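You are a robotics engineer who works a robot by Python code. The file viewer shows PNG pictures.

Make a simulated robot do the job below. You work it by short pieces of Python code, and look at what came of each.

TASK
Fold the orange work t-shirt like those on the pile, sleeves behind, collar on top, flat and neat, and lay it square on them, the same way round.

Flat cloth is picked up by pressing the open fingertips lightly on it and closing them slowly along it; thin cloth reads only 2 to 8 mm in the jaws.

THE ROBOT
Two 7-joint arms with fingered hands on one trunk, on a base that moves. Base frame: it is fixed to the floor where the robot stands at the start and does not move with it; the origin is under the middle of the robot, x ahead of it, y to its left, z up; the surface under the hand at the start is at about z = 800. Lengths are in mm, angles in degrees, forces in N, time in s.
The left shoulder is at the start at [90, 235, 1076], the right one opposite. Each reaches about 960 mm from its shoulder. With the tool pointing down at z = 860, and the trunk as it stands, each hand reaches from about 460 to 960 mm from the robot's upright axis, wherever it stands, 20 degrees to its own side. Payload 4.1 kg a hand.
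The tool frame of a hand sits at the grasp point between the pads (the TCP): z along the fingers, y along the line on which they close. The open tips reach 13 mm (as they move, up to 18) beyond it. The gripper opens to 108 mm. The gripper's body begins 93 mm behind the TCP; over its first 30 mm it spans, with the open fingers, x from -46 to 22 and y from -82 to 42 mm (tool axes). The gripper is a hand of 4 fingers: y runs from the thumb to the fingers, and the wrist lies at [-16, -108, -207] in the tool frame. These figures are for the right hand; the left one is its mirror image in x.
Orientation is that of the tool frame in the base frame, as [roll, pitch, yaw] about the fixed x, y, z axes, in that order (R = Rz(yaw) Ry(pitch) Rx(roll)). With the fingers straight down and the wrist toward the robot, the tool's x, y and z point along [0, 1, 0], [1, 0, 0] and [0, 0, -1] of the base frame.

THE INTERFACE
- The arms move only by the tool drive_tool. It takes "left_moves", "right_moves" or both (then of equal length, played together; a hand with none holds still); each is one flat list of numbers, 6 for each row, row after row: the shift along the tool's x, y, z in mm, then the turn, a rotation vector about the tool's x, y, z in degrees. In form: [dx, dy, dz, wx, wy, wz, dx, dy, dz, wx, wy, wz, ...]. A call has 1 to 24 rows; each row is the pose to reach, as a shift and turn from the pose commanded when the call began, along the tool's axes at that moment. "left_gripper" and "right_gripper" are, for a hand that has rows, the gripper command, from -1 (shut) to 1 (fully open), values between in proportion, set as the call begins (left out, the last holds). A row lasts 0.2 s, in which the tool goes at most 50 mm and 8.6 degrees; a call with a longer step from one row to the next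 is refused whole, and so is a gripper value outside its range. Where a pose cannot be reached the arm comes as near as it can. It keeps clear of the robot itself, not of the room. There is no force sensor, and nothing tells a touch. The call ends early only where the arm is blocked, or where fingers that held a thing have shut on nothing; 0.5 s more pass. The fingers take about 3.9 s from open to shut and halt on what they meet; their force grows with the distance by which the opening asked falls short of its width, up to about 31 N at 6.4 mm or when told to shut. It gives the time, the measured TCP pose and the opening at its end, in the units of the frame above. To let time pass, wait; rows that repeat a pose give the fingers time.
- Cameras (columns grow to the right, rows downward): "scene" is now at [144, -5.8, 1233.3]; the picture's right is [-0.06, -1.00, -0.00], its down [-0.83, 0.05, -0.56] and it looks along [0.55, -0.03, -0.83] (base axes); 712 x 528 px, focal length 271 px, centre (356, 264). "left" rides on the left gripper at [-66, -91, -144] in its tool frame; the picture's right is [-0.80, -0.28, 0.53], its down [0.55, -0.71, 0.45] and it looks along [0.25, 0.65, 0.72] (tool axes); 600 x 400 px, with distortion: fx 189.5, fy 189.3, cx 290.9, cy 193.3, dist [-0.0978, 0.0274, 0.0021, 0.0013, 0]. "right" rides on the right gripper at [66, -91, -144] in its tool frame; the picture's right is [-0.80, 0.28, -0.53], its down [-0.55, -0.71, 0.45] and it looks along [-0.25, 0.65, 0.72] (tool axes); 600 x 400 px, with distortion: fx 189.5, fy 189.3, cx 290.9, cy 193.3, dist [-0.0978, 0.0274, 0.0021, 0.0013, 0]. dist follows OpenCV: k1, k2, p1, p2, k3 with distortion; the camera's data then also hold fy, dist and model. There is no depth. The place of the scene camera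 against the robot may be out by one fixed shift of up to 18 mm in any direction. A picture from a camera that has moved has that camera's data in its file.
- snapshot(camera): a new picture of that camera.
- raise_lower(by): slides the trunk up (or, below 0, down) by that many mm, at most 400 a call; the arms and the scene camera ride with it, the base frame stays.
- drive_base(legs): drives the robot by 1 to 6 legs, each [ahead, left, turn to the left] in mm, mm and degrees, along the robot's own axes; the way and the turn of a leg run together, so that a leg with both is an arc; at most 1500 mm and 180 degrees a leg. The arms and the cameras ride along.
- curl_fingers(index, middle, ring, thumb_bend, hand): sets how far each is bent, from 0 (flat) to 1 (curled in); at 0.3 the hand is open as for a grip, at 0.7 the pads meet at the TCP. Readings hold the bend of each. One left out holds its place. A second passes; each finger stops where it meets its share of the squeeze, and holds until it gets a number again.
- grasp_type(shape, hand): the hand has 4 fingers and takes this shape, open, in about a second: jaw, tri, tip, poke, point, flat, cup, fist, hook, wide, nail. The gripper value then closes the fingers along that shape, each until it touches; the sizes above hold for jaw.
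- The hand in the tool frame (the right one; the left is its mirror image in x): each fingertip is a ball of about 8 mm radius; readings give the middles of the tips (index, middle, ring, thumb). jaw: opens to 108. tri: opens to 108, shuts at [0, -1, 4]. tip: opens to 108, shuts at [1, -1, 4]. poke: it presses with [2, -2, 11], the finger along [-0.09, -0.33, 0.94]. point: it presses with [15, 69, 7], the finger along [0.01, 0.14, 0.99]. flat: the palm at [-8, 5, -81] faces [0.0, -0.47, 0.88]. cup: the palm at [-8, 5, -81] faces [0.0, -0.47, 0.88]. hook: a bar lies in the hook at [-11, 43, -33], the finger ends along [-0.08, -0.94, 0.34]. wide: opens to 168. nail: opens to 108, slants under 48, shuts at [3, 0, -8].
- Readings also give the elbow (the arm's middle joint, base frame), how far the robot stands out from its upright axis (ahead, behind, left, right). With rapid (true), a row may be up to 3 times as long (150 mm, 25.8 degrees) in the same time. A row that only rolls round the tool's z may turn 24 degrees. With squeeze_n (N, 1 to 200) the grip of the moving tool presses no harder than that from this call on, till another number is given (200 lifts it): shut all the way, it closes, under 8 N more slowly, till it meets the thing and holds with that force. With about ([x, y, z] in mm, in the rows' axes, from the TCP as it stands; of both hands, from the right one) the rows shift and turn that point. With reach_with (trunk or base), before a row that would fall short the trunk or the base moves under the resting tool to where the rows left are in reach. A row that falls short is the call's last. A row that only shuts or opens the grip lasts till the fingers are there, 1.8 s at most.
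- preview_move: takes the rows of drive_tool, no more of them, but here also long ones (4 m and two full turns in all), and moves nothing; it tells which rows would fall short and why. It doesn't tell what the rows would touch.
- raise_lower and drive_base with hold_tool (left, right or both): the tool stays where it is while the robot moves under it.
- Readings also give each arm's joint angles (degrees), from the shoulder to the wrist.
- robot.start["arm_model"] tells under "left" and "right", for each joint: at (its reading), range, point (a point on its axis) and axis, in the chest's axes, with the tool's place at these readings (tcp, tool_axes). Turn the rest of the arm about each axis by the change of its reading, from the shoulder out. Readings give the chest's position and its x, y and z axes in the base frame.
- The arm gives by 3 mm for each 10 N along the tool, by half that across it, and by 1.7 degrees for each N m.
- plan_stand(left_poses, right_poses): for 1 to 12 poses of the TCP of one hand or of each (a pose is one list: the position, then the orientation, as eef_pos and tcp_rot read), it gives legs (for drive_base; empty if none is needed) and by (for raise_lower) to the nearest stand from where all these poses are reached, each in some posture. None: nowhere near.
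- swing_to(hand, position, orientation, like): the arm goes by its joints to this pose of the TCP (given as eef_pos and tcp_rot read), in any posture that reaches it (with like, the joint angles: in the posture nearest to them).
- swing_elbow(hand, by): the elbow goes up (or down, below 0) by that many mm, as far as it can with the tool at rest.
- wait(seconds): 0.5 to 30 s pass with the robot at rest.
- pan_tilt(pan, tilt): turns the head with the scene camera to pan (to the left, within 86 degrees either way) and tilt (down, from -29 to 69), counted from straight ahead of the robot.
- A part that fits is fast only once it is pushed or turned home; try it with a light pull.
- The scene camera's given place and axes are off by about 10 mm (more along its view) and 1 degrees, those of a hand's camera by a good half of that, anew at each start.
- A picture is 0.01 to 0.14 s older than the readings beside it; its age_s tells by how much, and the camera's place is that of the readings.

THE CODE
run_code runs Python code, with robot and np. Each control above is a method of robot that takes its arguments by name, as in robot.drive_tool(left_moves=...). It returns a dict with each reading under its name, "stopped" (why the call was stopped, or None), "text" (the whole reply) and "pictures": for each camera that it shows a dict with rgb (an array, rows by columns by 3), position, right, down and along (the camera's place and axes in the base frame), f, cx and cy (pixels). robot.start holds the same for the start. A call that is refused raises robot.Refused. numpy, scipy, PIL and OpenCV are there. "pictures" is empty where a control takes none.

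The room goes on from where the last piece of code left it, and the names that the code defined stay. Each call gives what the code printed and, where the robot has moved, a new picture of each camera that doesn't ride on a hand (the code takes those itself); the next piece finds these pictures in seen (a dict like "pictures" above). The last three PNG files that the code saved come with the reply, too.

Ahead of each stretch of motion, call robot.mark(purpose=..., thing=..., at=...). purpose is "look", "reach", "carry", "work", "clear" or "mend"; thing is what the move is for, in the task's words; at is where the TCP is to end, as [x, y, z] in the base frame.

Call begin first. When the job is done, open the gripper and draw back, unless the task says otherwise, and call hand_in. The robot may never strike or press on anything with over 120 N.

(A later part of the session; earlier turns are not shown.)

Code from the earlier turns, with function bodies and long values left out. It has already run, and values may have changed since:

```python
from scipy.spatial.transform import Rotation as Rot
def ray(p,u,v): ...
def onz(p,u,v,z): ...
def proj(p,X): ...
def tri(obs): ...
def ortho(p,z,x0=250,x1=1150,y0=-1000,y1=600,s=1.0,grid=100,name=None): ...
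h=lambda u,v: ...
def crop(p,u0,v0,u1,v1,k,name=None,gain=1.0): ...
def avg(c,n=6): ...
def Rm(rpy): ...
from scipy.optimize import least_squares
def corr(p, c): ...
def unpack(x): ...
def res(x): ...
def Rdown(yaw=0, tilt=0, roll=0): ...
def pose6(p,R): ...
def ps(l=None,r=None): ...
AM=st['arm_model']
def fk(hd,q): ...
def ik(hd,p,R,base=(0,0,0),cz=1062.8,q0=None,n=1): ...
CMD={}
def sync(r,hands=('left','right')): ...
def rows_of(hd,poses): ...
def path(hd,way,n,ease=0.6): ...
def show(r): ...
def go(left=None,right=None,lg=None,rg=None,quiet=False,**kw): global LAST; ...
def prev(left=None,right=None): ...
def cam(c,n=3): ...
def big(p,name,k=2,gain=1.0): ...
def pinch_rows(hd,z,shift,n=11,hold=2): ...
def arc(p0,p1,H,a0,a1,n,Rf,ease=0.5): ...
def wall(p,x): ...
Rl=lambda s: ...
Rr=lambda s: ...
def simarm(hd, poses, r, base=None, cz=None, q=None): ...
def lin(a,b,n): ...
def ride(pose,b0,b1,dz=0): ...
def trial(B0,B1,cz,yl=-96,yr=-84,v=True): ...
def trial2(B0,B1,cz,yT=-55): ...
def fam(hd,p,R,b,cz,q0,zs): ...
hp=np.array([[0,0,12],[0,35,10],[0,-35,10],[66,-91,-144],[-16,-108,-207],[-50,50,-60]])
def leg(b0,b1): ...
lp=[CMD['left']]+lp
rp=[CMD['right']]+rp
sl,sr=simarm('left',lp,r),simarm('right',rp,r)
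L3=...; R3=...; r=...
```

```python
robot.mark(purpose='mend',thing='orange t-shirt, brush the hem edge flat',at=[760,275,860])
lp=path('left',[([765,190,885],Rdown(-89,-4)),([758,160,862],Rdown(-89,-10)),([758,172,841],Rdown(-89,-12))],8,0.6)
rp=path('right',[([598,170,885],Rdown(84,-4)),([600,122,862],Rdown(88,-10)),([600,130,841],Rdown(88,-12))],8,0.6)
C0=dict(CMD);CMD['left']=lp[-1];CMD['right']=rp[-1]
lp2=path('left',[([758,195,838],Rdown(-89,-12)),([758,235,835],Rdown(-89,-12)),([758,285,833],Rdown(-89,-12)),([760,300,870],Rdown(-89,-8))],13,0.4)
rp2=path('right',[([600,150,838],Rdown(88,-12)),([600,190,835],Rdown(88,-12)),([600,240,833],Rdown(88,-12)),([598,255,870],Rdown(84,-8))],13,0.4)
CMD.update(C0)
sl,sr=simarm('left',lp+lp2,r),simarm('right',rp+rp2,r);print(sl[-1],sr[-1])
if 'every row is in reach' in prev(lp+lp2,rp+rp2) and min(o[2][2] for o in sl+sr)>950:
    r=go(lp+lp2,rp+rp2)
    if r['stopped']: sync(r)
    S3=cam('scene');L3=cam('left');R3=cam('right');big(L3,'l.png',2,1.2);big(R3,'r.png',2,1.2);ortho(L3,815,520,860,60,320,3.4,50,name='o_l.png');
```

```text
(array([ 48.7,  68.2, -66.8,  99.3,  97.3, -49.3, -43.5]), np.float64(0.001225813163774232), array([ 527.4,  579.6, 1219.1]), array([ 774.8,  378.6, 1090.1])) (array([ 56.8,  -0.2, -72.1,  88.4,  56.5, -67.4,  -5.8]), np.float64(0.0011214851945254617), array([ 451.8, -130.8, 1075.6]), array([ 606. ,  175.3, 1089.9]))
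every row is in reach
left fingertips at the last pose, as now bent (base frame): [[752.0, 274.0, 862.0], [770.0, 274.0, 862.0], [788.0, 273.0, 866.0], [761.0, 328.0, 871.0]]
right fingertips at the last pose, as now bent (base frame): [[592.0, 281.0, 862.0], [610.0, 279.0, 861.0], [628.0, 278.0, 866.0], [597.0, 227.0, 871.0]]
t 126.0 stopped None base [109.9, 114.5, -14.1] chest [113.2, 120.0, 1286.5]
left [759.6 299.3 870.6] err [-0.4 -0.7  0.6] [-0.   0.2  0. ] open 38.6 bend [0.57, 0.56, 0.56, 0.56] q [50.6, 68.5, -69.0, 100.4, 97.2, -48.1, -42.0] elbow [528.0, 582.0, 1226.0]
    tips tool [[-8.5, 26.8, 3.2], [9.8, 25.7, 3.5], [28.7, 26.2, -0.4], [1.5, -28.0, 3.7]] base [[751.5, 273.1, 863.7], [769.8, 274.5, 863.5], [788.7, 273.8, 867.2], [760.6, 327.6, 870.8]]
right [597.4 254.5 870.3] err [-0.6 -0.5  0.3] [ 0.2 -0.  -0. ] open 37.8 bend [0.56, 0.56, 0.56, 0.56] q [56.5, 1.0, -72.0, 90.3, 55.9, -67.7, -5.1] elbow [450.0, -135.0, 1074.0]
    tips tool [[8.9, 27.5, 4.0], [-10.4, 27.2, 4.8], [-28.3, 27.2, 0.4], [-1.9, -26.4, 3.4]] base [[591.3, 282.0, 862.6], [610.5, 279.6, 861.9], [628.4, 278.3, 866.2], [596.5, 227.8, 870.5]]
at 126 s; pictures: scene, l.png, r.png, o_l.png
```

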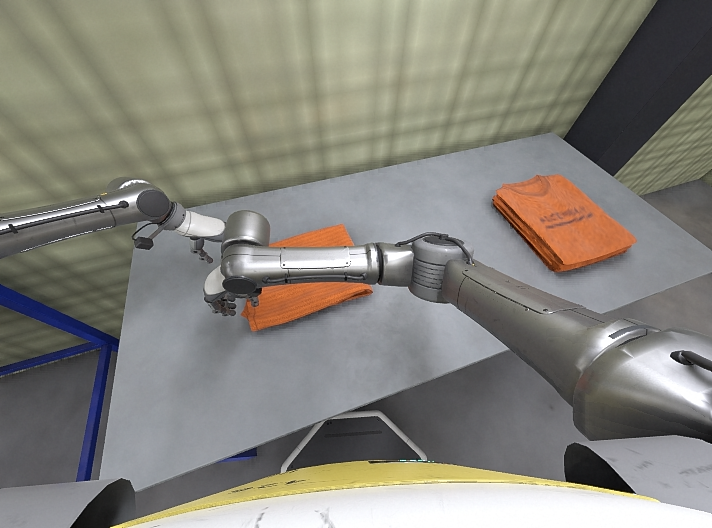

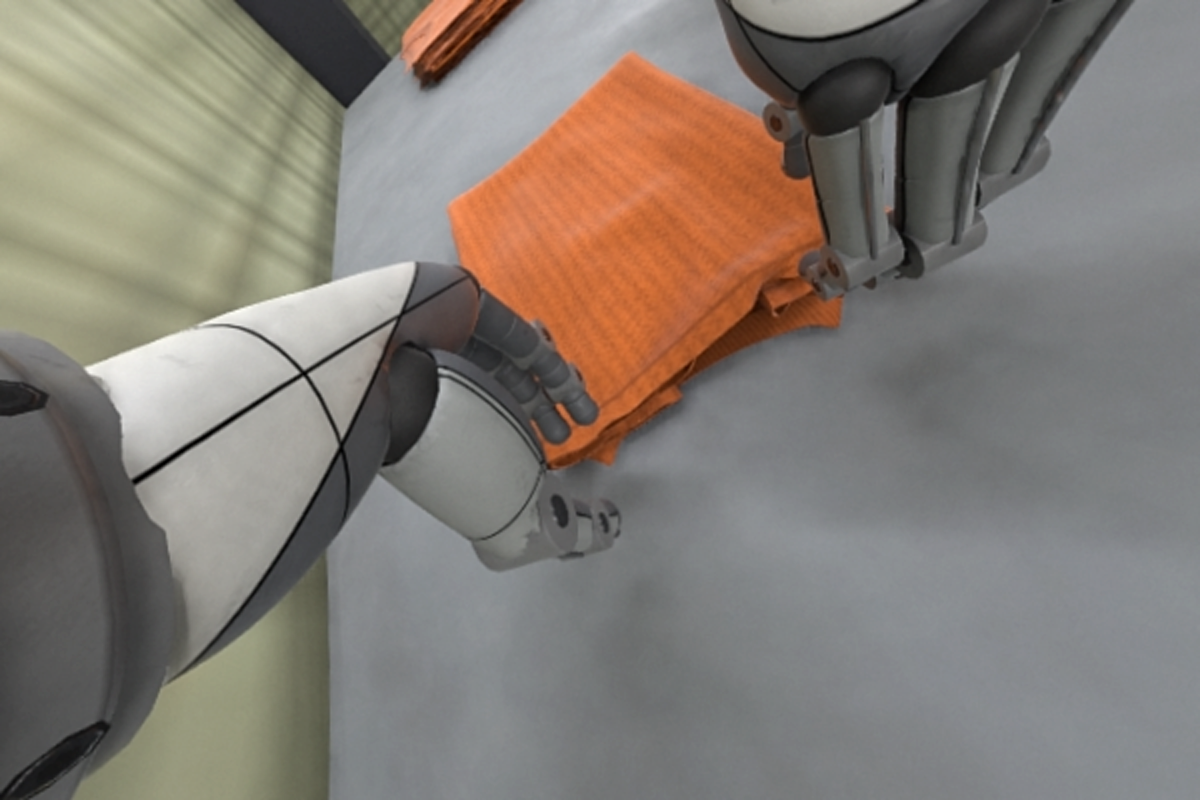

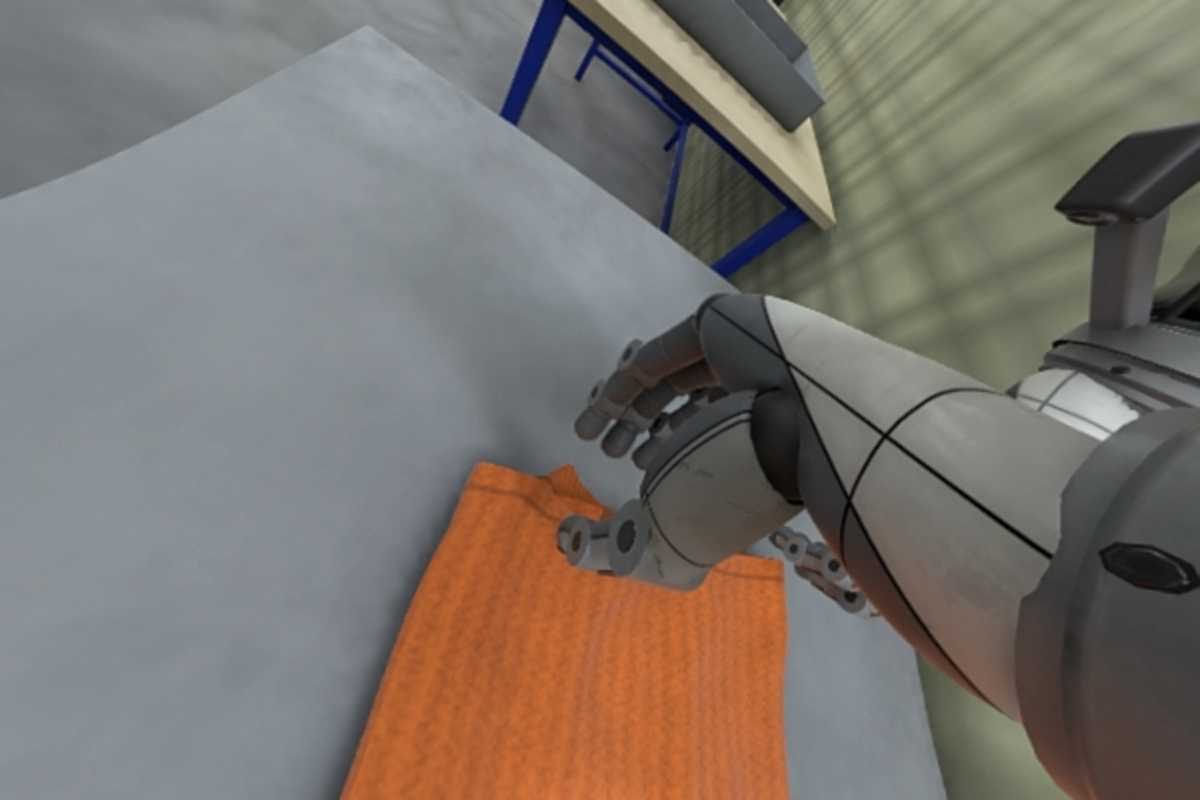

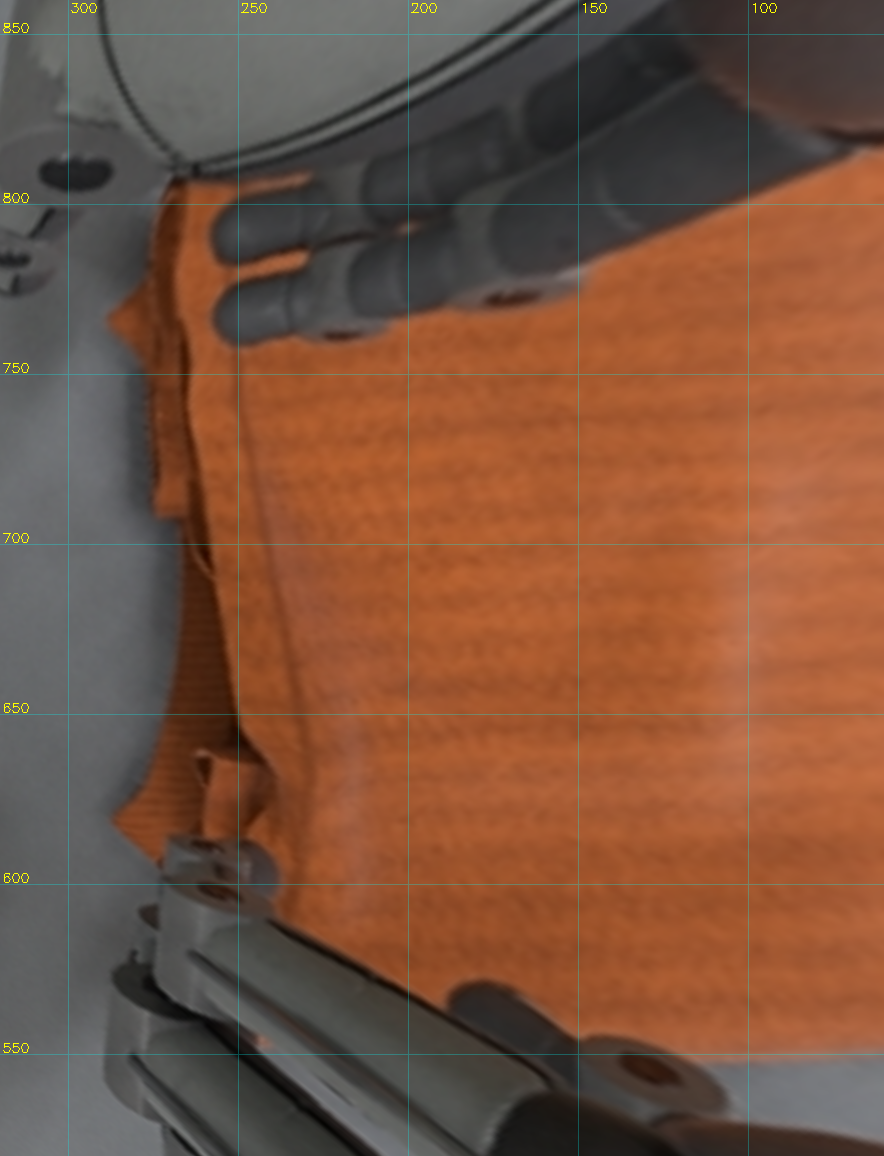

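```python
ortho(R3,815,520,860,60,320,3.4,50,name='o_r.png');ortho(S3,815,500,880,-120,320,2.6,50,name='o_s.png');crop(L3,250,100,450,260,7,'c1.png',1.4)
print('near hem corner',tri([(R3,*h(478,463)),(S3,252,332)]),'collar near',tri([(L3,*h(840,326)),(R3,*h(570,463))]))
print('far hem corner',tri([(L3,*h(550,466)),(R3,*h(783,560))]))
print('fold corners',tri([(L3,*h(632,52)),(S3,373,291)]),tri([(L3,*h(448,207)),(S3,344,224)]))
```

```text
near hem corner (array([560.7, 259.2, 793.6]), [0.4, 0.4]) collar near (array([613.9, 282.3, 803.1]), [1.0, 1.0])
far hem corner (array([799.4, 273.8, 826.5]), [0.2, 0.2])
fold corners (array([564.6, -67.5, 830.7]), [1.2, 1.2]) (array([812.9, -57.6, 836.8]), [2.1, 2.1])
at 126 s; pictures: o_r.png, o_s.png, c1.png
```

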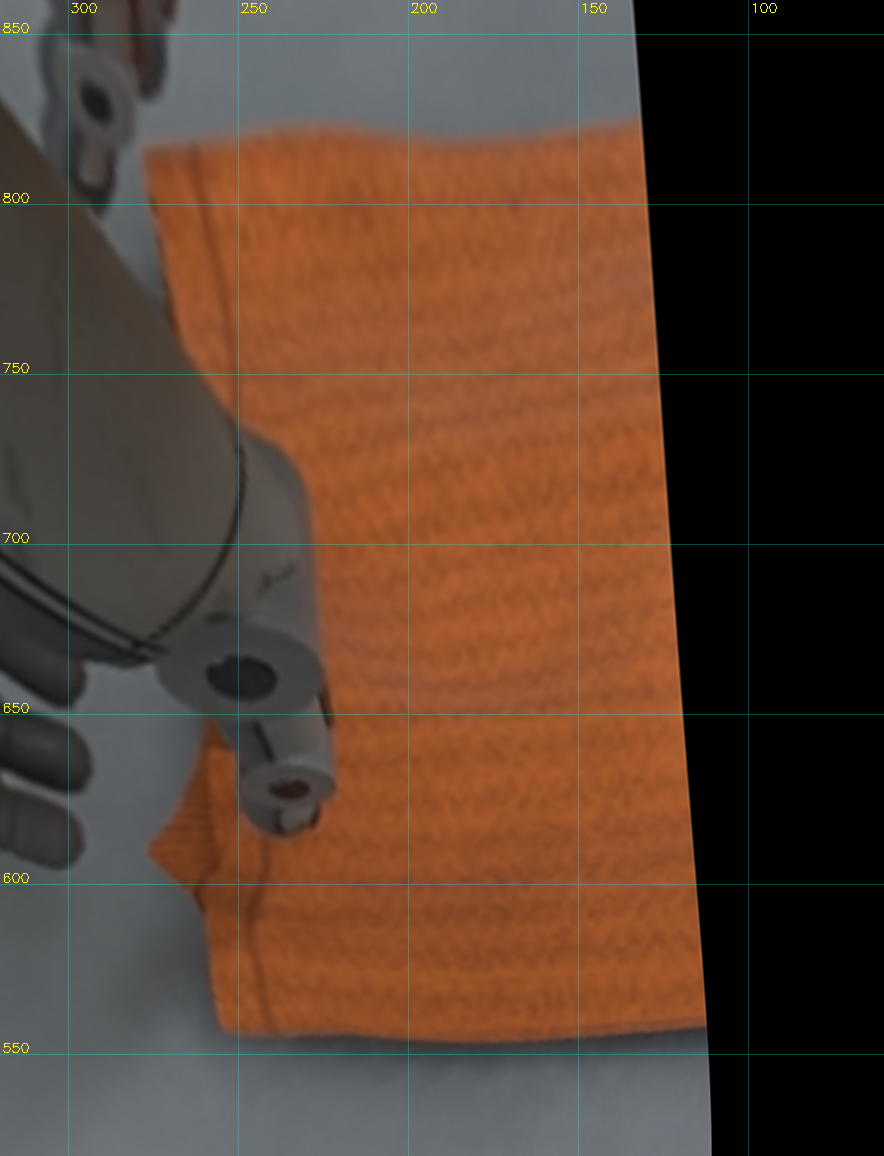

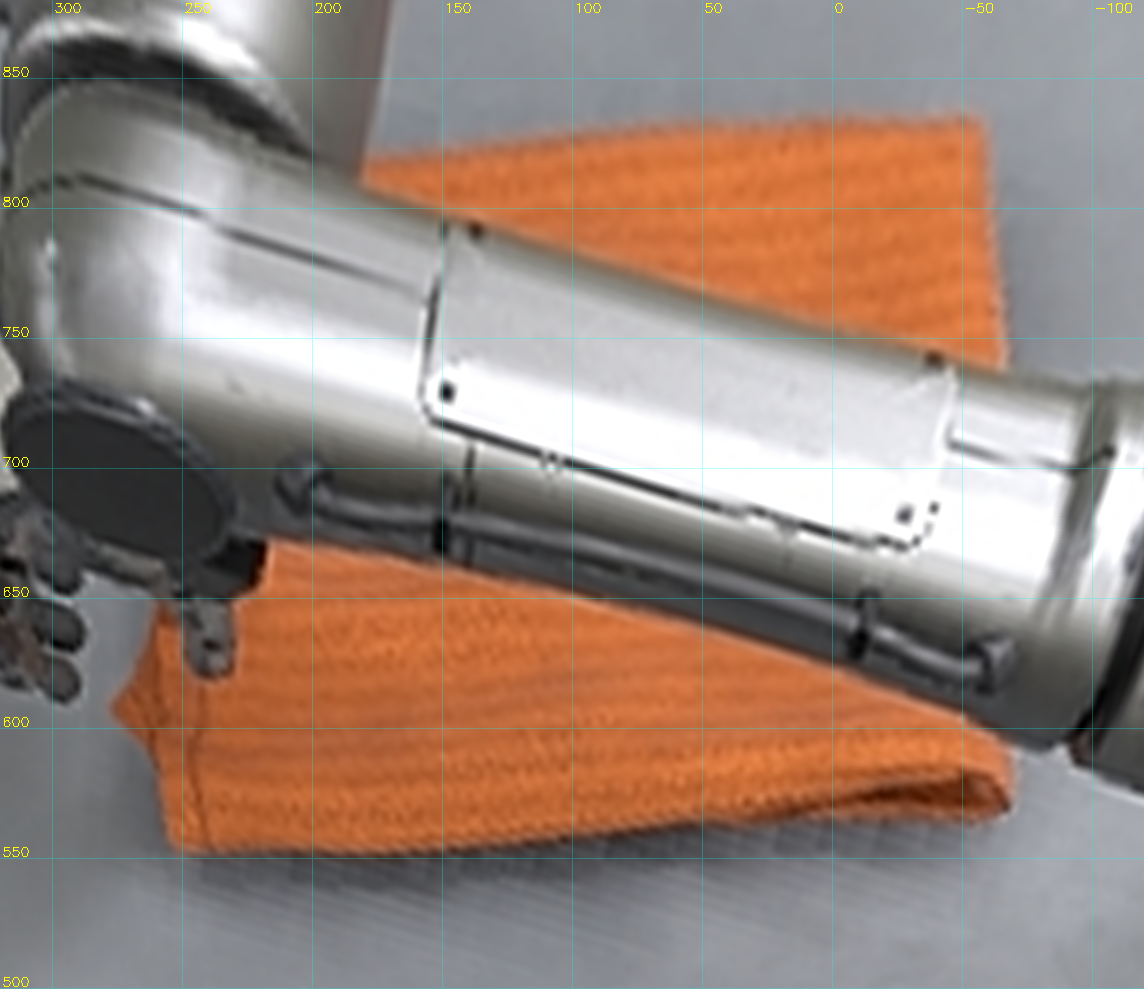

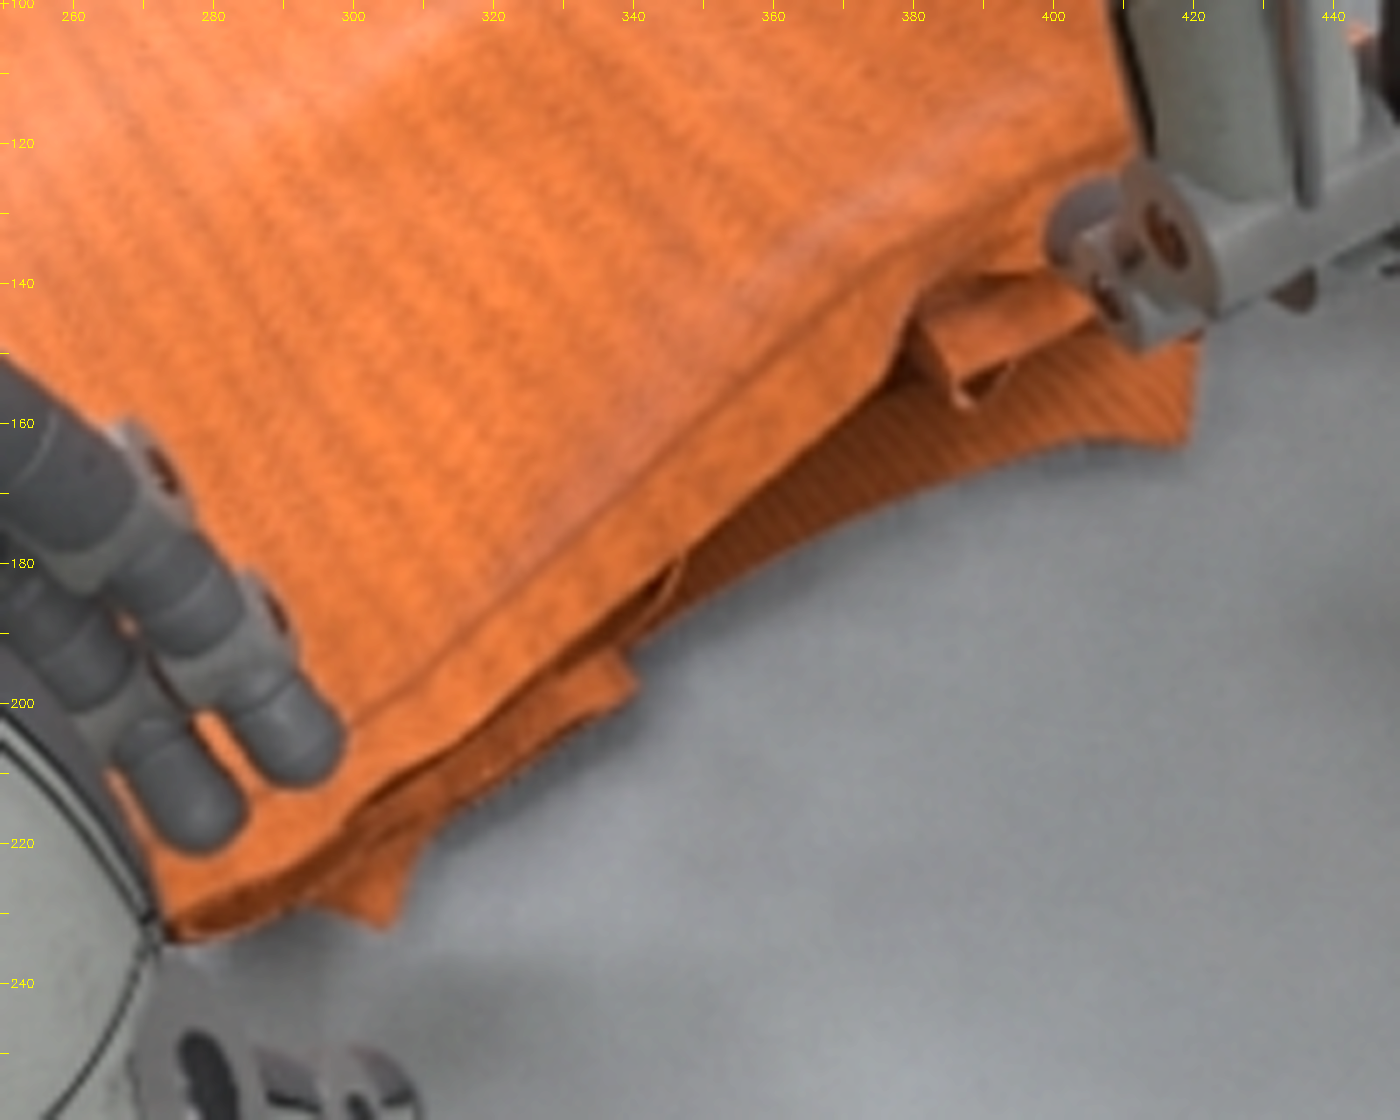

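```python
def qelb(hd,p,R,b,cz,q0,z):
    rg=np.array(AM[hd]['range']);Rb=Rot.from_euler('z',b[2],degrees=True).as_matrix()
    pc=Rb.T@(np.array(p,float)-[b[0],b[1],cz])-[3,0,0];Rc_=Rb.T@R
    def f(x):
        a,B,pts=fk(hd,x)
        return np.r_[a-pc,np.degrees(Rot.from_matrix(B@Rc_.T).as_rotvec())*3,0.2*(pts[3][2]+cz-z)]
    return least_squares(f,np.clip(q0,rg[:,0]+1.1,rg[:,1]-1.1),bounds=(rg[:,0]+1,rg[:,1]-1)).x
def run(hd,q,p,seq,b,cz):
    for nm,tg in seq:
        o=simarm(hd,lin(p,tg,8),r,b,cz,q);q=o[-1][0];p=tg;print('  ',hd,nm,q,round(max(a[1] for a in o),1),'elb',o[-1][2],'min',round(min(a[2][2] for a in o)),'wr',o[-1][3])
    return q,p
cz=1286.
for b,ez in [((110,114,-14),1200),((110,200,-20),1200),((110,200,-20),1260),((100,230,-28),1230)]:
    print(b,ez)
    q=qelb('right',*CMD['right'],b,cz,r['right_joint angles'],ez);print('   start',q)
    run('right',q,CMD['right'],[('mid',([592,240,880],Rdown(10))),('hover',([590,224,860],Rdown(-62))),('T0',([590,224,820],Rdown(-62))),('up',([592,170,960],Rdown(-55)))],b,cz)
```

```text
(110, 114, -14) 1200
   start [ 78.8   4.5 -94.7  90.   70.7 -42.3   8.6]
   right mid [ 55.8  -0.2 -87.2  98.7  16.  -87.7  86.2] 0.0 elb [ 443.7 -130.8 1064.2] min 1064 wr [ 488.2  205.1 1086.9]
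   right hover [  67.6  -15.7  -90.8   76.6   48.5 -114.   154.5] 0.0 elb [ 459.1  -20.  1120.2] min 1031 wr [ 524.8  311.9 1066.9]
   right T0 [  65.2  -17.4  -95.    71.    47.2 -109.   153.8] 0.0 elb [ 447.8  -12.2 1106.2] min 1106 wr [ 524.8  311.9 1026.9]
   right up [  83.3   -1.4  -89.   100.9   63.6 -114.   159.2] 0.0 elb [ 514.   -89.5 1222.8] min 1112 wr [ 516.6  249.3 1166.9]
(110, 200, -20) 1200
   start [ 77.5   9.3 -93.9  94.8  73.7 -43.1  -0.2]
   right mid [ 51.9   5.9 -85.1 105.3  14.  -85.3  77.9] 0.0 elb [ 397.1 -119.6 1048.6] min 1049 wr [ 488.2  205.1 1086.9]
   right hover [  24.7  -22.   -63.2   75.9  -24.6 -114.   103.5] 11.4 elb [285.5  72.7 974.5] min 974 wr [ 515.2  300.7 1062.7]
   right T0 [  27.   -21.9  -66.    68.9  -18.7 -112.9  109.8] 9.6 elb [295.2  71.1 979.7] min 975 wr [ 524.8  311.9 1026.9]
   right up [  19.8  -22.   -54.2   94.2  -39.7 -114.    76.7] 23.3 elb [266.5  74.2 964.7] min 965 wr [ 493.2  233.4 1151.3]
(110, 200, -20) 1260
   start [  87.8    8.  -104.7   95.    79.1  -30.3    4.6]
   right mid [ 59.5   7.6 -91.  106.2  18.4 -82.3  86.5] 0.0 elb [ 425.4 -128.9 1089. ] min 1089 wr [ 488.2  205.1 1086.9]
   right hover [  66.8   -8.4  -92.6   87.8   46.  -114.   152.5] 0.0 elb [ 449.8  -18.4 1117. ] min 1038 wr [ 524.8  311.9 1066.9]
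   right T0 [  64.5   -9.8  -96.6   82.7   44.2 -109.3  152.2] 0.0 elb [ 440.7  -11.1 1102.4] min 1102 wr [ 524.8  311.9 1026.9]
   right up [  80.5    4.7  -89.6  108.4   57.7 -114.   153.8] 0.0 elb [ 486.5  -89.2 1214. ] min 1110 wr [ 516.6  249.3 1166.9]
(100, 230, -28) 1230
   start [ 84.1   2.6 -97.5  87.7  87.  -38.4 -12. ]
   right mid [ 57.7   3.4 -88.5 101.7  18.6 -78.3  76.8] 0.0 elb [ 367.2 -112.3 1076.3] min 1076 wr [ 488.2  205.1 1086.9]
   right hover [  61.1  -13.5  -89.4   81.7   34.1 -114.   139.2] 0.0 elb [ 388.9   -0.5 1088.4] min 1028 wr [ 524.8  311.9 1066.9]
   right T0 [  59.   -14.5  -93.4   76.5   33.  -108.9  139.6] 0.0 elb [ 380.3    6.7 1076.5] min 1076 wr [ 524.8  311.9 1026.9]
   right up [  77.5    0.   -87.3  103.1   49.9 -114.   142.5] 0.0 elb [ 431.4  -81.8 1189.6] min 1082 wr [ 516.6  249.3 1166.9]
at 126 s; pictures: none, as the robot has not moved
```

```python
b=r['robot x, y, heading'];cz=1286.
hovR=([592,226,890],Rdown(-60))
qh=qelb('right',*hovR,b,cz,[76,-5,-105,85,55,-100,157],1200);print('qh',qh)
q0=simarm('right',lin(CMD['right'],([597,250,915],Rdown(75)),4),r)[-1][0]
for t in np.linspace(0,1,9):
    a,B,pts=fk('right',q0*(1-t)+qh*t);Rb=Rot.from_euler('z',b[2],degrees=True).as_matrix()
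    W=(hp@B.T+a+[3,0,0])@Rb.T+[b[0],b[1],cz];print(round(t,2),W[0],'lowest',W[:,2].min().round(),'cam',W[3])
def pair(c,ang,z,yl,yr,half=95,tilt=0):
    u=np.array([np.cos(np.radians(ang)),np.sin(np.radians(ang)),0]);c=np.array([c[0],c[1],z],float)
    return {'left':(c+half*u,Rdown(ang+yl,tilt)),'right':(c-half*u,Rdown(ang+yr,tilt))}
for hd,q,p in [('left',r['left_joint angles'],CMD['left']),('right',qh,hovR)]:
    q,p=run(hd,q,p,[('T0',pair((686,222),0,820,-92,-60)[hd]),('up',pair((686,175),0,950,-92,-60)[hd])],b,cz)
    p=(p[0]+[0,0,147],p[1])
    q,p=run(hd,q,p,[('up2',pair((680,110),8,1160,-92,-62)[hd]),('turn1',pair((665,40),42,1200,-92,-70)[hd]),('turn2',pair((620,-13),76,1205,-92,-80)[hd])],b,cz+147)
    B2=(-30,-715,0);p=ride(p,b,B2);print('   at pile',p[0])
    q,p=run(hd,q,p,[('touch',pair((485,-715),90,1150,-92,-80)[hd]),('mid',pair((660,-715),90,1050,-92,-80)[hd]),('end',pair((745,-715),90,885,-92,-80,tilt=-10)[hd])],B2,cz+147)
```

```text
qh [  82.9  -13.7  -96.4   82.3   65.6 -105.8  161.4]
0.0 [597.  250.  902.5] lowest 902.0 cam [ 509.7  179.2 1058.5]
0.12 [570.4 258.4 894.6] lowest 891.0 cam [ 502.3  220.6 1070.4]
0.25 [550.1 264.1 888.3] lowest 879.0 cam [ 501.9  261.1 1074.4]
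0.38 [537.1 267.4 882.2] lowest 868.0 cam [ 508.3  297.4 1069.9]
0.5 [532.4 267.8 875.9] lowest 860.0 cam [ 521.1  326.1 1058.8]
0.62 [536.2 264.3 870. ] lowest 855.0 cam [ 539.2  344.5 1044.8]
0.75 [548.2 256.2 866.5] lowest 856.0 cam [ 561.   351.6 1032.9]
0.88 [567.5 243.2 868.1] lowest 864.0 cam [ 583.7  348.4 1028.2]
1.0 [592. 226. 878.] lowest 878.0 cam [ 603.7  337.8 1034. ]
   left T0 [ 48.4  56.  -66.2  86.5 103.3 -46.2 -54.5] 0.0 elb [ 553.7  523.  1167.2] min 1167 wr [ 800.9  329.6 1027. ]
   left up [ 58.5  61.  -65.2  98.5 102.1 -51.  -38.8] 0.0 elb [ 571.3  527.  1232.7] min 1176 wr [ 800.9  282.6 1157. ]
   left up2 [ 64.7  60.8 -66.5 105.7  93.2 -49.5 -16.5] 0.0 elb [ 584.2  513.1 1407.9] min 1383 wr [ 778.9  232.6 1367. ]
   left turn1 [ 61.4  61.6 -64.8 124.   55.2 -59.9  45.1] 0.0 elb [ 576.   523.9 1395.4] min 1395 wr [ 678.5  197.  1407. ]
   left turn2 [ 61.3  49.1 -67.7 139.6  38.2 -98.8  93.4] 0.0 elb [ 600.8  456.1 1351.9] min 1352 wr [ 543.4  124.7 1412. ]
   at pile [ 495.6 -619.4 1205. ]
   left touch [ 56.   47.7 -73.4 138.1  28.8 -96.2  94. ] 0.0 elb [ 348.7 -262.8 1316.1] min 1316 wr [ 377.4 -599.9 1357. ]
   left mid [ 57.2  38.8 -75.5  98.6  28.6 -68.9  80. ] 0.0 elb [ 370.6 -314.  1293.6] min 1294 wr [ 552.4 -599.9 1257. ]
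   left end [ 59.1  13.2 -80.6  39.6  50.8 -42.8  53.1] 0.0 elb [ 386.9 -477.6 1245.9] min 1246 wr [ 674.9 -601.3 1107.6]
   right T0 [  77.2  -16.9 -104.1   74.5   62.2  -99.4  160.3] 0.0 elb [ 473.4   -4.  1162.5] min 1163 wr [ 522.8  307.6 1026.9]
   right up [  86.1   -3.3  -91.3   97.7   68.7 -111.1  164.5] 0.0 elb [ 514.   -73.7 1236. ] min 1172 wr [ 522.8  260.6 1156.9]
   right up2 [  88.8   11.5  -87.8  116.5   69.7 -113.3  161.6] 0.0 elb [ 523.3 -163.  1428.5] min 1388 wr [ 509.1  174.8 1366.9]
   right turn1 [ 89.5  37.7 -92.9 135.9  52.6 -97.8 133. ] 0.0 elb [ 475.  -321.3 1481.8] min 1435 wr [ 491.2   12.9 1406.9]
   right turn2 [ 85.8  58.5 -97.  140.3  38.9 -73.5 102.8] 0.0 elb [ 383.6 -428.1 1496.9] min 1484 wr [ 487.9 -113.9 1411.9]
   at pile [ 496.  -809.4 1205. ]
   right touch [  79.2   55.6 -100.6  138.7   29.2  -74.4  105.5] 0.0 elb [  372.8 -1172.1  1452.2] min 1452 wr [ 381.2 -844.8 1356.9]
   right mid [  74.7   43.7 -101.3   99.5   32.8  -50.2   92. ] 0.0 elb [  402.4 -1115.3  1397.3] min 1397 wr [ 556.2 -844.8 1256.9]
   right end [  66.8   15.2 -104.6   42.2   71.3  -31.1   51.5] 0.0 elb [ 407.3 -954.6 1284.3] min 1284 wr [ 678.1 -838.3 1107.5]
at 126 s; pictures: none, as the robot has not moved
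```

```python
robot.mark(purpose='reach',thing='folded orange t-shirt, shoulder corners',at=[591,226,880])
lp=path('left',[([781,234,870],Rdown(-92))],5,0.7);rp=path('right',[([597,248,912],Rdown(72))],5,0.7)
r=go(lp,rp,lg=-0.18,rg=-0.18,quiet=True)
hovR=([592,226,882],Rdown(-57));qh=qelb('right',*hovR,r['robot x, y, heading'],r['chest position'][2],qh,1200);p6=pose6(*hovR)
try:
    r=robot.swing_to(hand='right',position=p6[:3],orientation=p6[3:],like=[float(v) for v in qh]);sync(r,['right']);show(r)
    S3=cam('scene');L3=cam('left');R3=cam('right');ortho(L3,815,600,860,140,340,4,50,name='o_l.png');ortho(R3,815,510,770,140,340,4,50,name='o_r.png');big(R3,'r.png',2,1.2)
except robot.Refused as e: print('refused',e)
```

```text
t 130.6 stopped None base [109.9, 114.5, -14.1] chest [113.4, 120.5, 1286.5]
left [780.8 233.5 870. ] err [-0.2 -0.5  0. ] [ 0.1 -0.  -0.2] open 44.3 bend [0.54, 0.53, 0.54, 0.54] q [50.7, 61.0, -64.6, 93.3, 103.4, -48.4, -50.0] elbow [549.0, 547.1, 1198.0]
    tips tool [[-7.8, 29.1, 3.6], [9.8, 30.5, 4.5], [28.1, 30.1, -0.2], [3.1, -30.2, 3.3]] base [[771.9, 204.7, 866.3], [789.4, 202.7, 865.4], [807.7, 202.3, 870.1], [785.1, 263.6, 866.8]]
right [592.  225.8 881.6] err [0. 0. 0.] [0. 0. 0.] open 43.3 bend [0.54, 0.54, 0.54, 0.54] q [81.9, -12.2, -97.2, 84.8, 63.0, -105.5, 160.2] elbow [491.0, -21.0, 1194.0]
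    tips tool [[7.2, 29.6, 4.2], [-10.2, 30.0, 4.3], [-27.6, 29.5, -0.5], [-3.4, -30.2, 2.9]] base [[614.1, 204.8, 877.3], [599.7, 195.1, 877.3], [584.8, 186.1, 882.1], [572.8, 249.3, 878.8]]
at 131 s; pictures: scene, o_l.png, o_r.png, r.png
```

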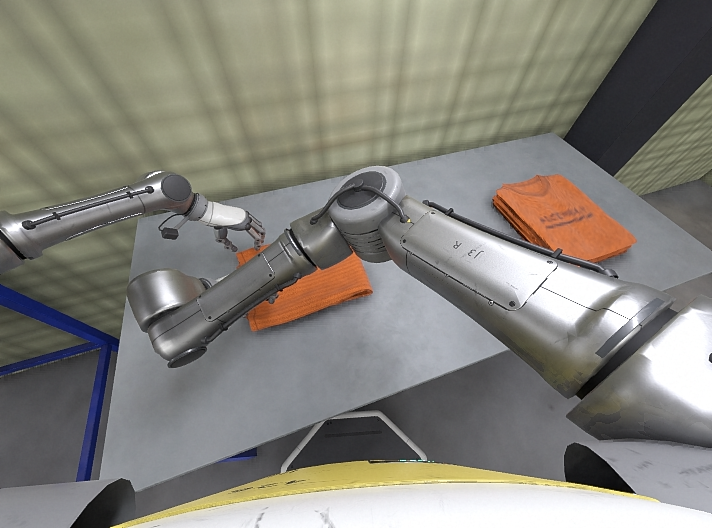

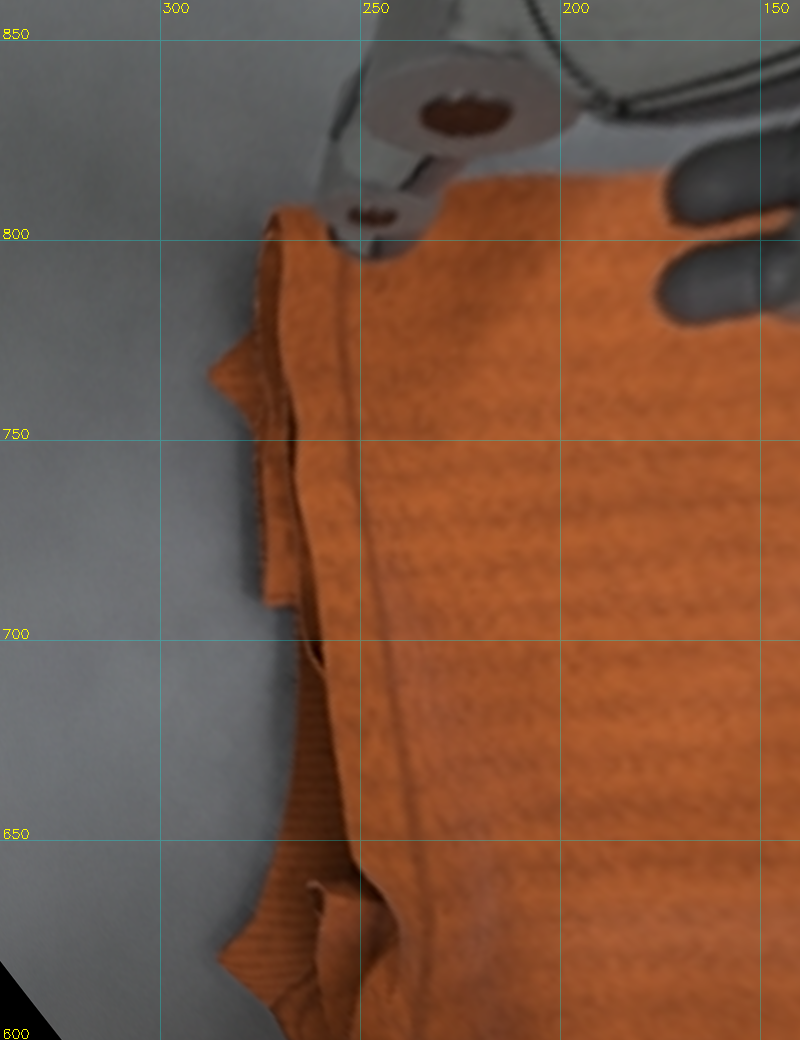

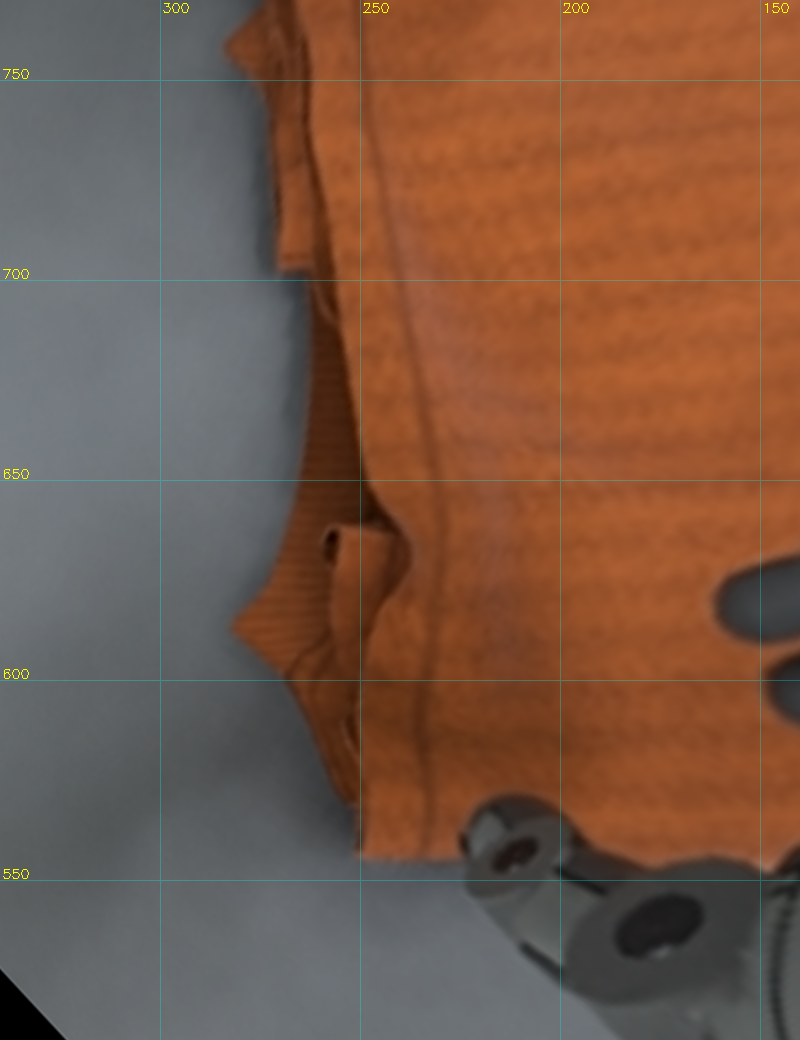

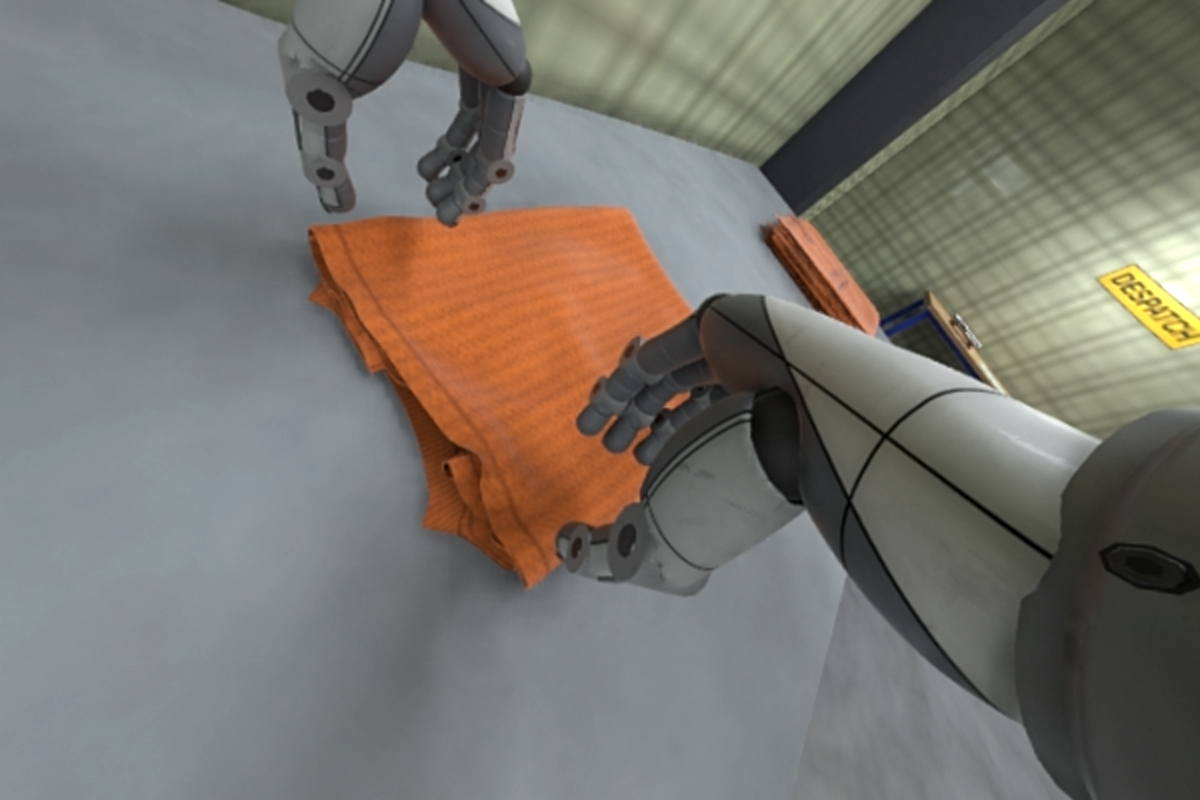

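```python
lp=path('left',[([777,227.5,817],Rdown(-92))],7,1);rp=path('right',[([598,223,817],Rdown(-57))],7,1)
print(simarm('right',rp,r)[-1])
r=go(lp,rp)
```

```text
(array([  76.7,  -16.8, -104.5,   73.8,   60. ,  -98.1,  157.1]), np.float64(0.0003539437461738101), array([ 472.8,   -5.8, 1160. ]), array([ 525.4,  304.9, 1023.9]))
t 132.8 stopped None base [109.9, 114.5, -14.1] chest [111.4, 120.4, 1286.9]
left [777.4 226.7 820.3] err [ 0.4 -0.8  3.3] [-0.2 -0.2 -0.1] open 43.9 bend [0.55, 0.54, 0.54, 0.54] q [48.6, 56.7, -66.5, 88.1, 102.7, -45.4, -53.7] elbow [550.0, 531.0, 1170.0]
    tips tool [[-8.4, 27.9, 4.4], [10.3, 29.5, 3.4], [28.1, 30.1, -0.2], [3.0, -30.4, 2.9]] base [[768.0, 199.1, 816.0], [786.6, 196.8, 817.0], [804.4, 195.6, 820.7], [781.5, 257.0, 817.3]]
right [597.3 223.6 819.7] err [-0.7  0.6  2.7] [-0.4 -0.1  0.4] open 43.7 bend [0.54, 0.54, 0.54, 0.54] q [69.6, -15.2, -98.8, 74.6, 50.1, -104.9, 152.9] elbow [461.0, -18.0, 1126.0]
    tips tool [[7.2, 29.6, 4.2], [-9.8, 28.4, 3.6], [-27.6, 29.5, -0.5], [-2.0, -29.6, 3.2]] base [[619.6, 202.8, 815.7], [604.8, 194.5, 816.3], [590.5, 183.8, 820.5], [579.3, 247.2, 816.3]]
at 133 s; pictures: scene
```

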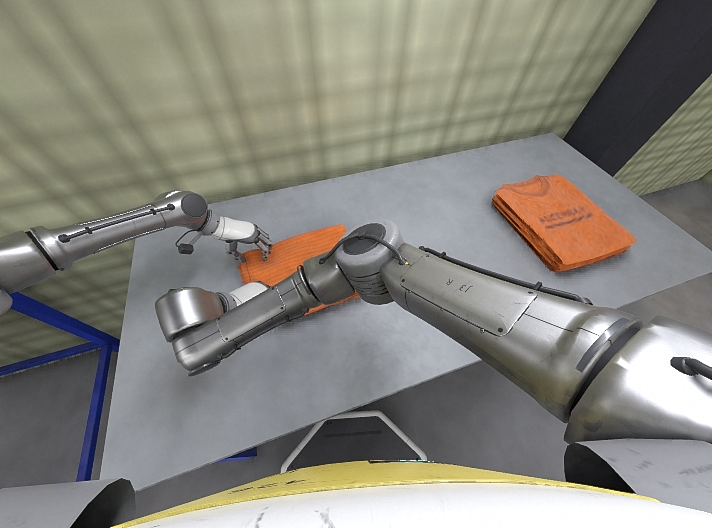

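```python
robot.mark(purpose='work',thing='folded orange t-shirt, pinch the shoulder corners',at=[776,207,817])
r=go(pinch_rows('left',816,20,8,2),pinch_rows('right',816,20,8,2),lg=-1,rg=-1)
if r['stopped']: sync(r)
L3=cam('left');R3=cam('right')
crop(L3,220,40,560,340,3,'c1.png',1.5);crop(R3,40,60,380,340,3,'c2.png',1.5);
```

```text
t 135.3 stopped None base [109.9, 114.5, -14.1] chest [111.2, 119.9, 1286.7]
left [777.1 206.4 820.1] err [ 0.8 -1.1  4.1] [ 0.1 -0.2 -0.2] open 2.3 bend [0.71, 0.71, 0.72, 0.63] q [49.5, 54.9, -67.4, 88.3, 100.5, -44.9, -50.8] elbow [556.0, 520.0, 1167.0]
    tips tool [[-9.0, 1.0, 3.7], [10.3, 2.1, 3.9], [28.1, 0.1, 0.1], [1.4, -17.9, 2.9]] base [[768.1, 205.8, 816.4], [787.3, 203.9, 816.2], [805.2, 205.2, 820.1], [779.2, 224.2, 817.2]]
right [608.6 206.5 819.6] err [-0.3  0.3  3.6] [-0.2 -0.   0.4] open 0.0 bend [0.71, 0.71, 0.71, 0.64] q [69.7, -12.6, -98.5, 76.1, 49.5, -104.2, 151.9] elbow [467.0, -34.0, 1127.0]
    tips tool [[8.1, -0.4, 3.9], [-9.9, 2.6, 2.8], [-27.7, 2.0, 1.3], [-1.2, -17.4, 4.0]] base [[615.1, 211.3, 815.7], [601.8, 198.9, 816.8], [586.6, 189.6, 818.4], [598.0, 220.4, 815.5]]
at 137 s; pictures: scene, c1.png, c2.png
```

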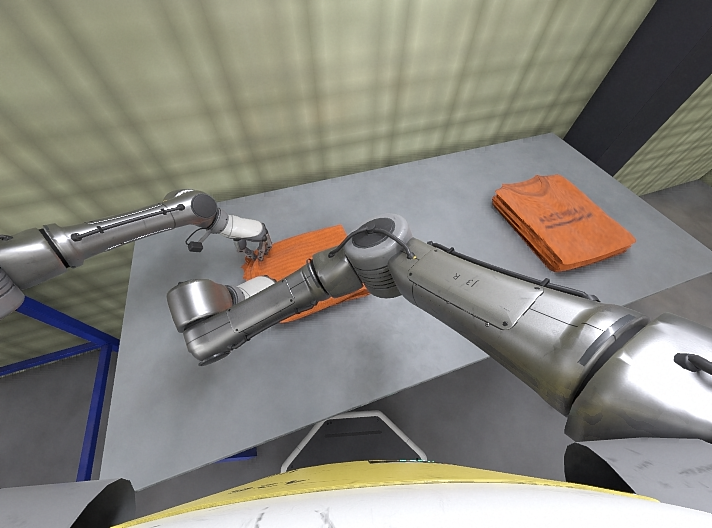

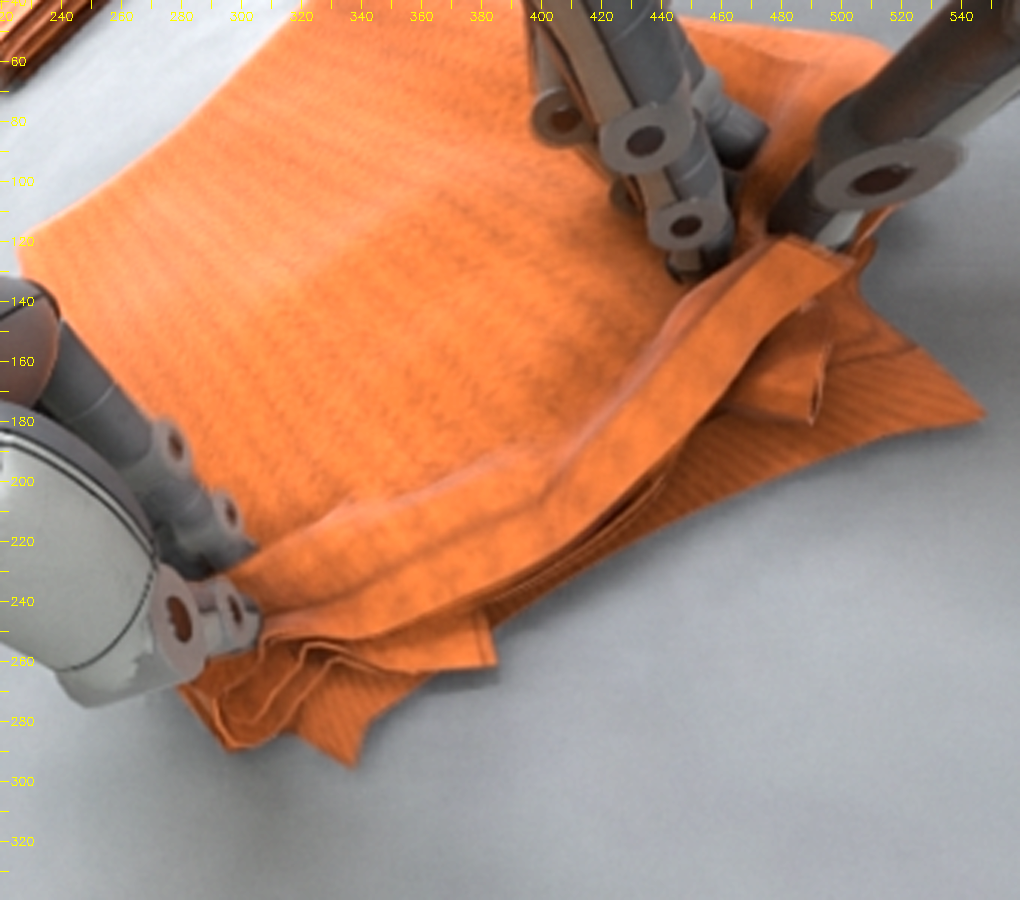

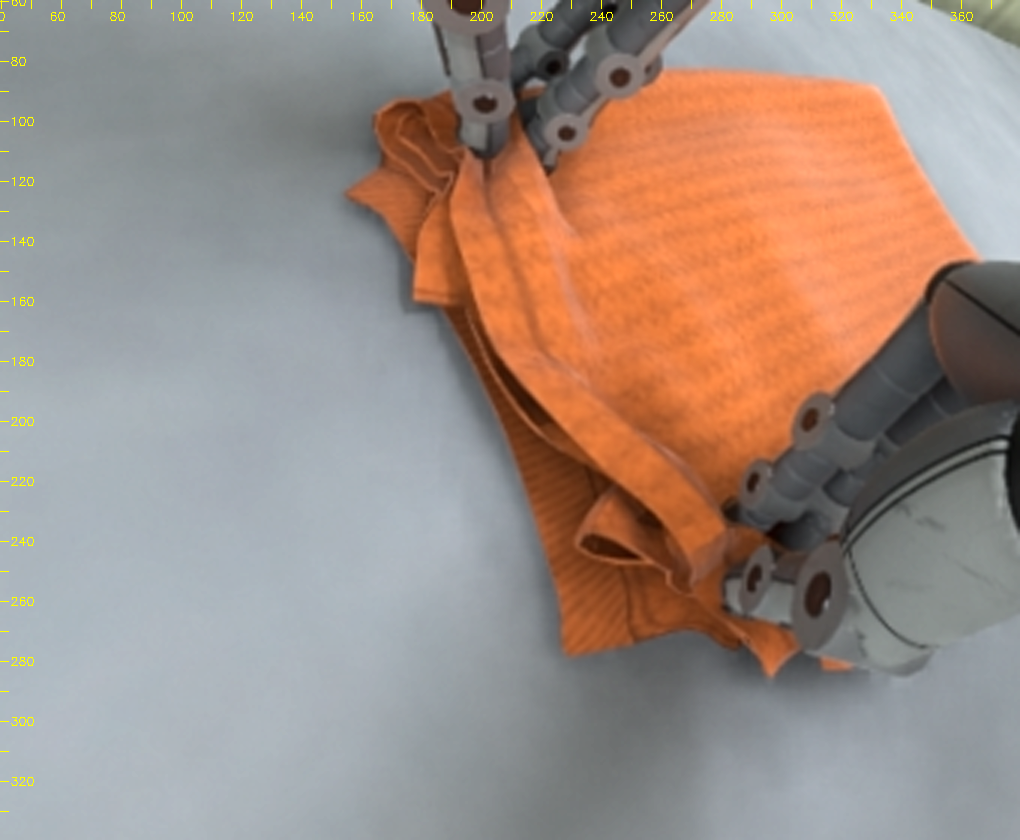

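```python
print(tri([(L3,337,295),(R3,155,124)]),tri([(L3,548,177),(R3,228,278)]))
robot.mark(purpose='carry',thing='folded orange t-shirt',at=[745,-620,885])
pl,pr=CMD['left'][0].copy(),CMD['right'][0].copy()
lp=path('left',[([pl[0]+1,pl[1],836],Rdown(-92)),([pl[0]+2,pl[1]-14,900],Rdown(-92))],7,0.4)
rp=path('right',[([pr[0]-1,pr[1],836],Rdown(-57)),([pr[0]-5,pr[1]-14,900],Rdown(-56))],7,0.4)
print(simarm('right',rp,r)[-1])
if 'every row is in reach' in prev(lp,rp):
    r=go(lp,rp)
    if r['stopped']: sync(r)
    S3=cam('scene');L3=cam('left');R3=cam('right');big(L3,'l.png',2,1.3);big(R3,'r.png',2,1.3);crop(S3,140,190,400,380,5,'c1.png')
```

```text
(array([767.7, 270. , 800.6]), [2.2, 2.2]) (array([610.6, 272. , 805.1]), [1.5, 1.5])
(array([  74.2,   -7.7,  -90.7,   88.5,   52.9, -113. ,  153.1]), np.float64(0.000801305095844525), array([ 489.6,  -63.4, 1160.1]), array([ 529.9,  272.8, 1106.9]))
every row is in reach
left fingertips at the last pose, as now bent (base frame): [[770.0, 194.0, 897.0], [787.0, 191.0, 895.0], [806.0, 192.0, 899.0], [779.0, 210.0, 897.0]]
right fingertips at the last pose, as now bent (base frame): [[612.0, 197.0, 896.0], [595.0, 184.0, 896.0], [581.0, 176.0, 899.0], [594.0, 207.0, 896.0]]
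t 138.7 stopped None base [109.9, 114.5, -14.1] chest [113.5, 119.7, 1286.6]
left [778.1 193.2 900.7] err [-0.2 -0.3  0.7] [ 0.1 -0.  -0.1] open 0.0 bend [0.71, 0.71, 0.72, 0.66] q [54.6, 59.9, -65.8, 96.8, 100.3, -48.4, -42.2] elbow [562.0, 534.0, 1209.0]
    tips tool [[-9.7, 0.1, 3.9], [7.8, 2.1, 4.6], [27.9, -0.9, 1.4], [0.7, -15.1, 4.4]] base [[768.4, 193.5, 896.8], [785.8, 190.8, 896.1], [806.0, 193.1, 899.3], [779.4, 208.3, 896.3]]
right [603.4 192.4 900.5] err [-0.5  0.2  0.5] [-0.2 -0.3 -0. ] open 0.0 bend [0.7, 0.71, 0.71, 0.65] q [80.9, -6.4, -95.0, 91.4, 60.2, -108.3, 158.5] elbow [502.0, -59.0, 1197.0]
    tips tool [[9.0, 0.6, 3.4], [-12.7, 1.8, 3.7], [-28.7, 0.6, 0.6], [0.1, -17.1, 3.7]] base [[611.2, 196.9, 897.1], [593.9, 183.8, 896.8], [579.9, 175.9, 899.9], [593.9, 206.6, 896.7]]
at 140 s; pictures: scene, l.png, r.png, c1.png
```

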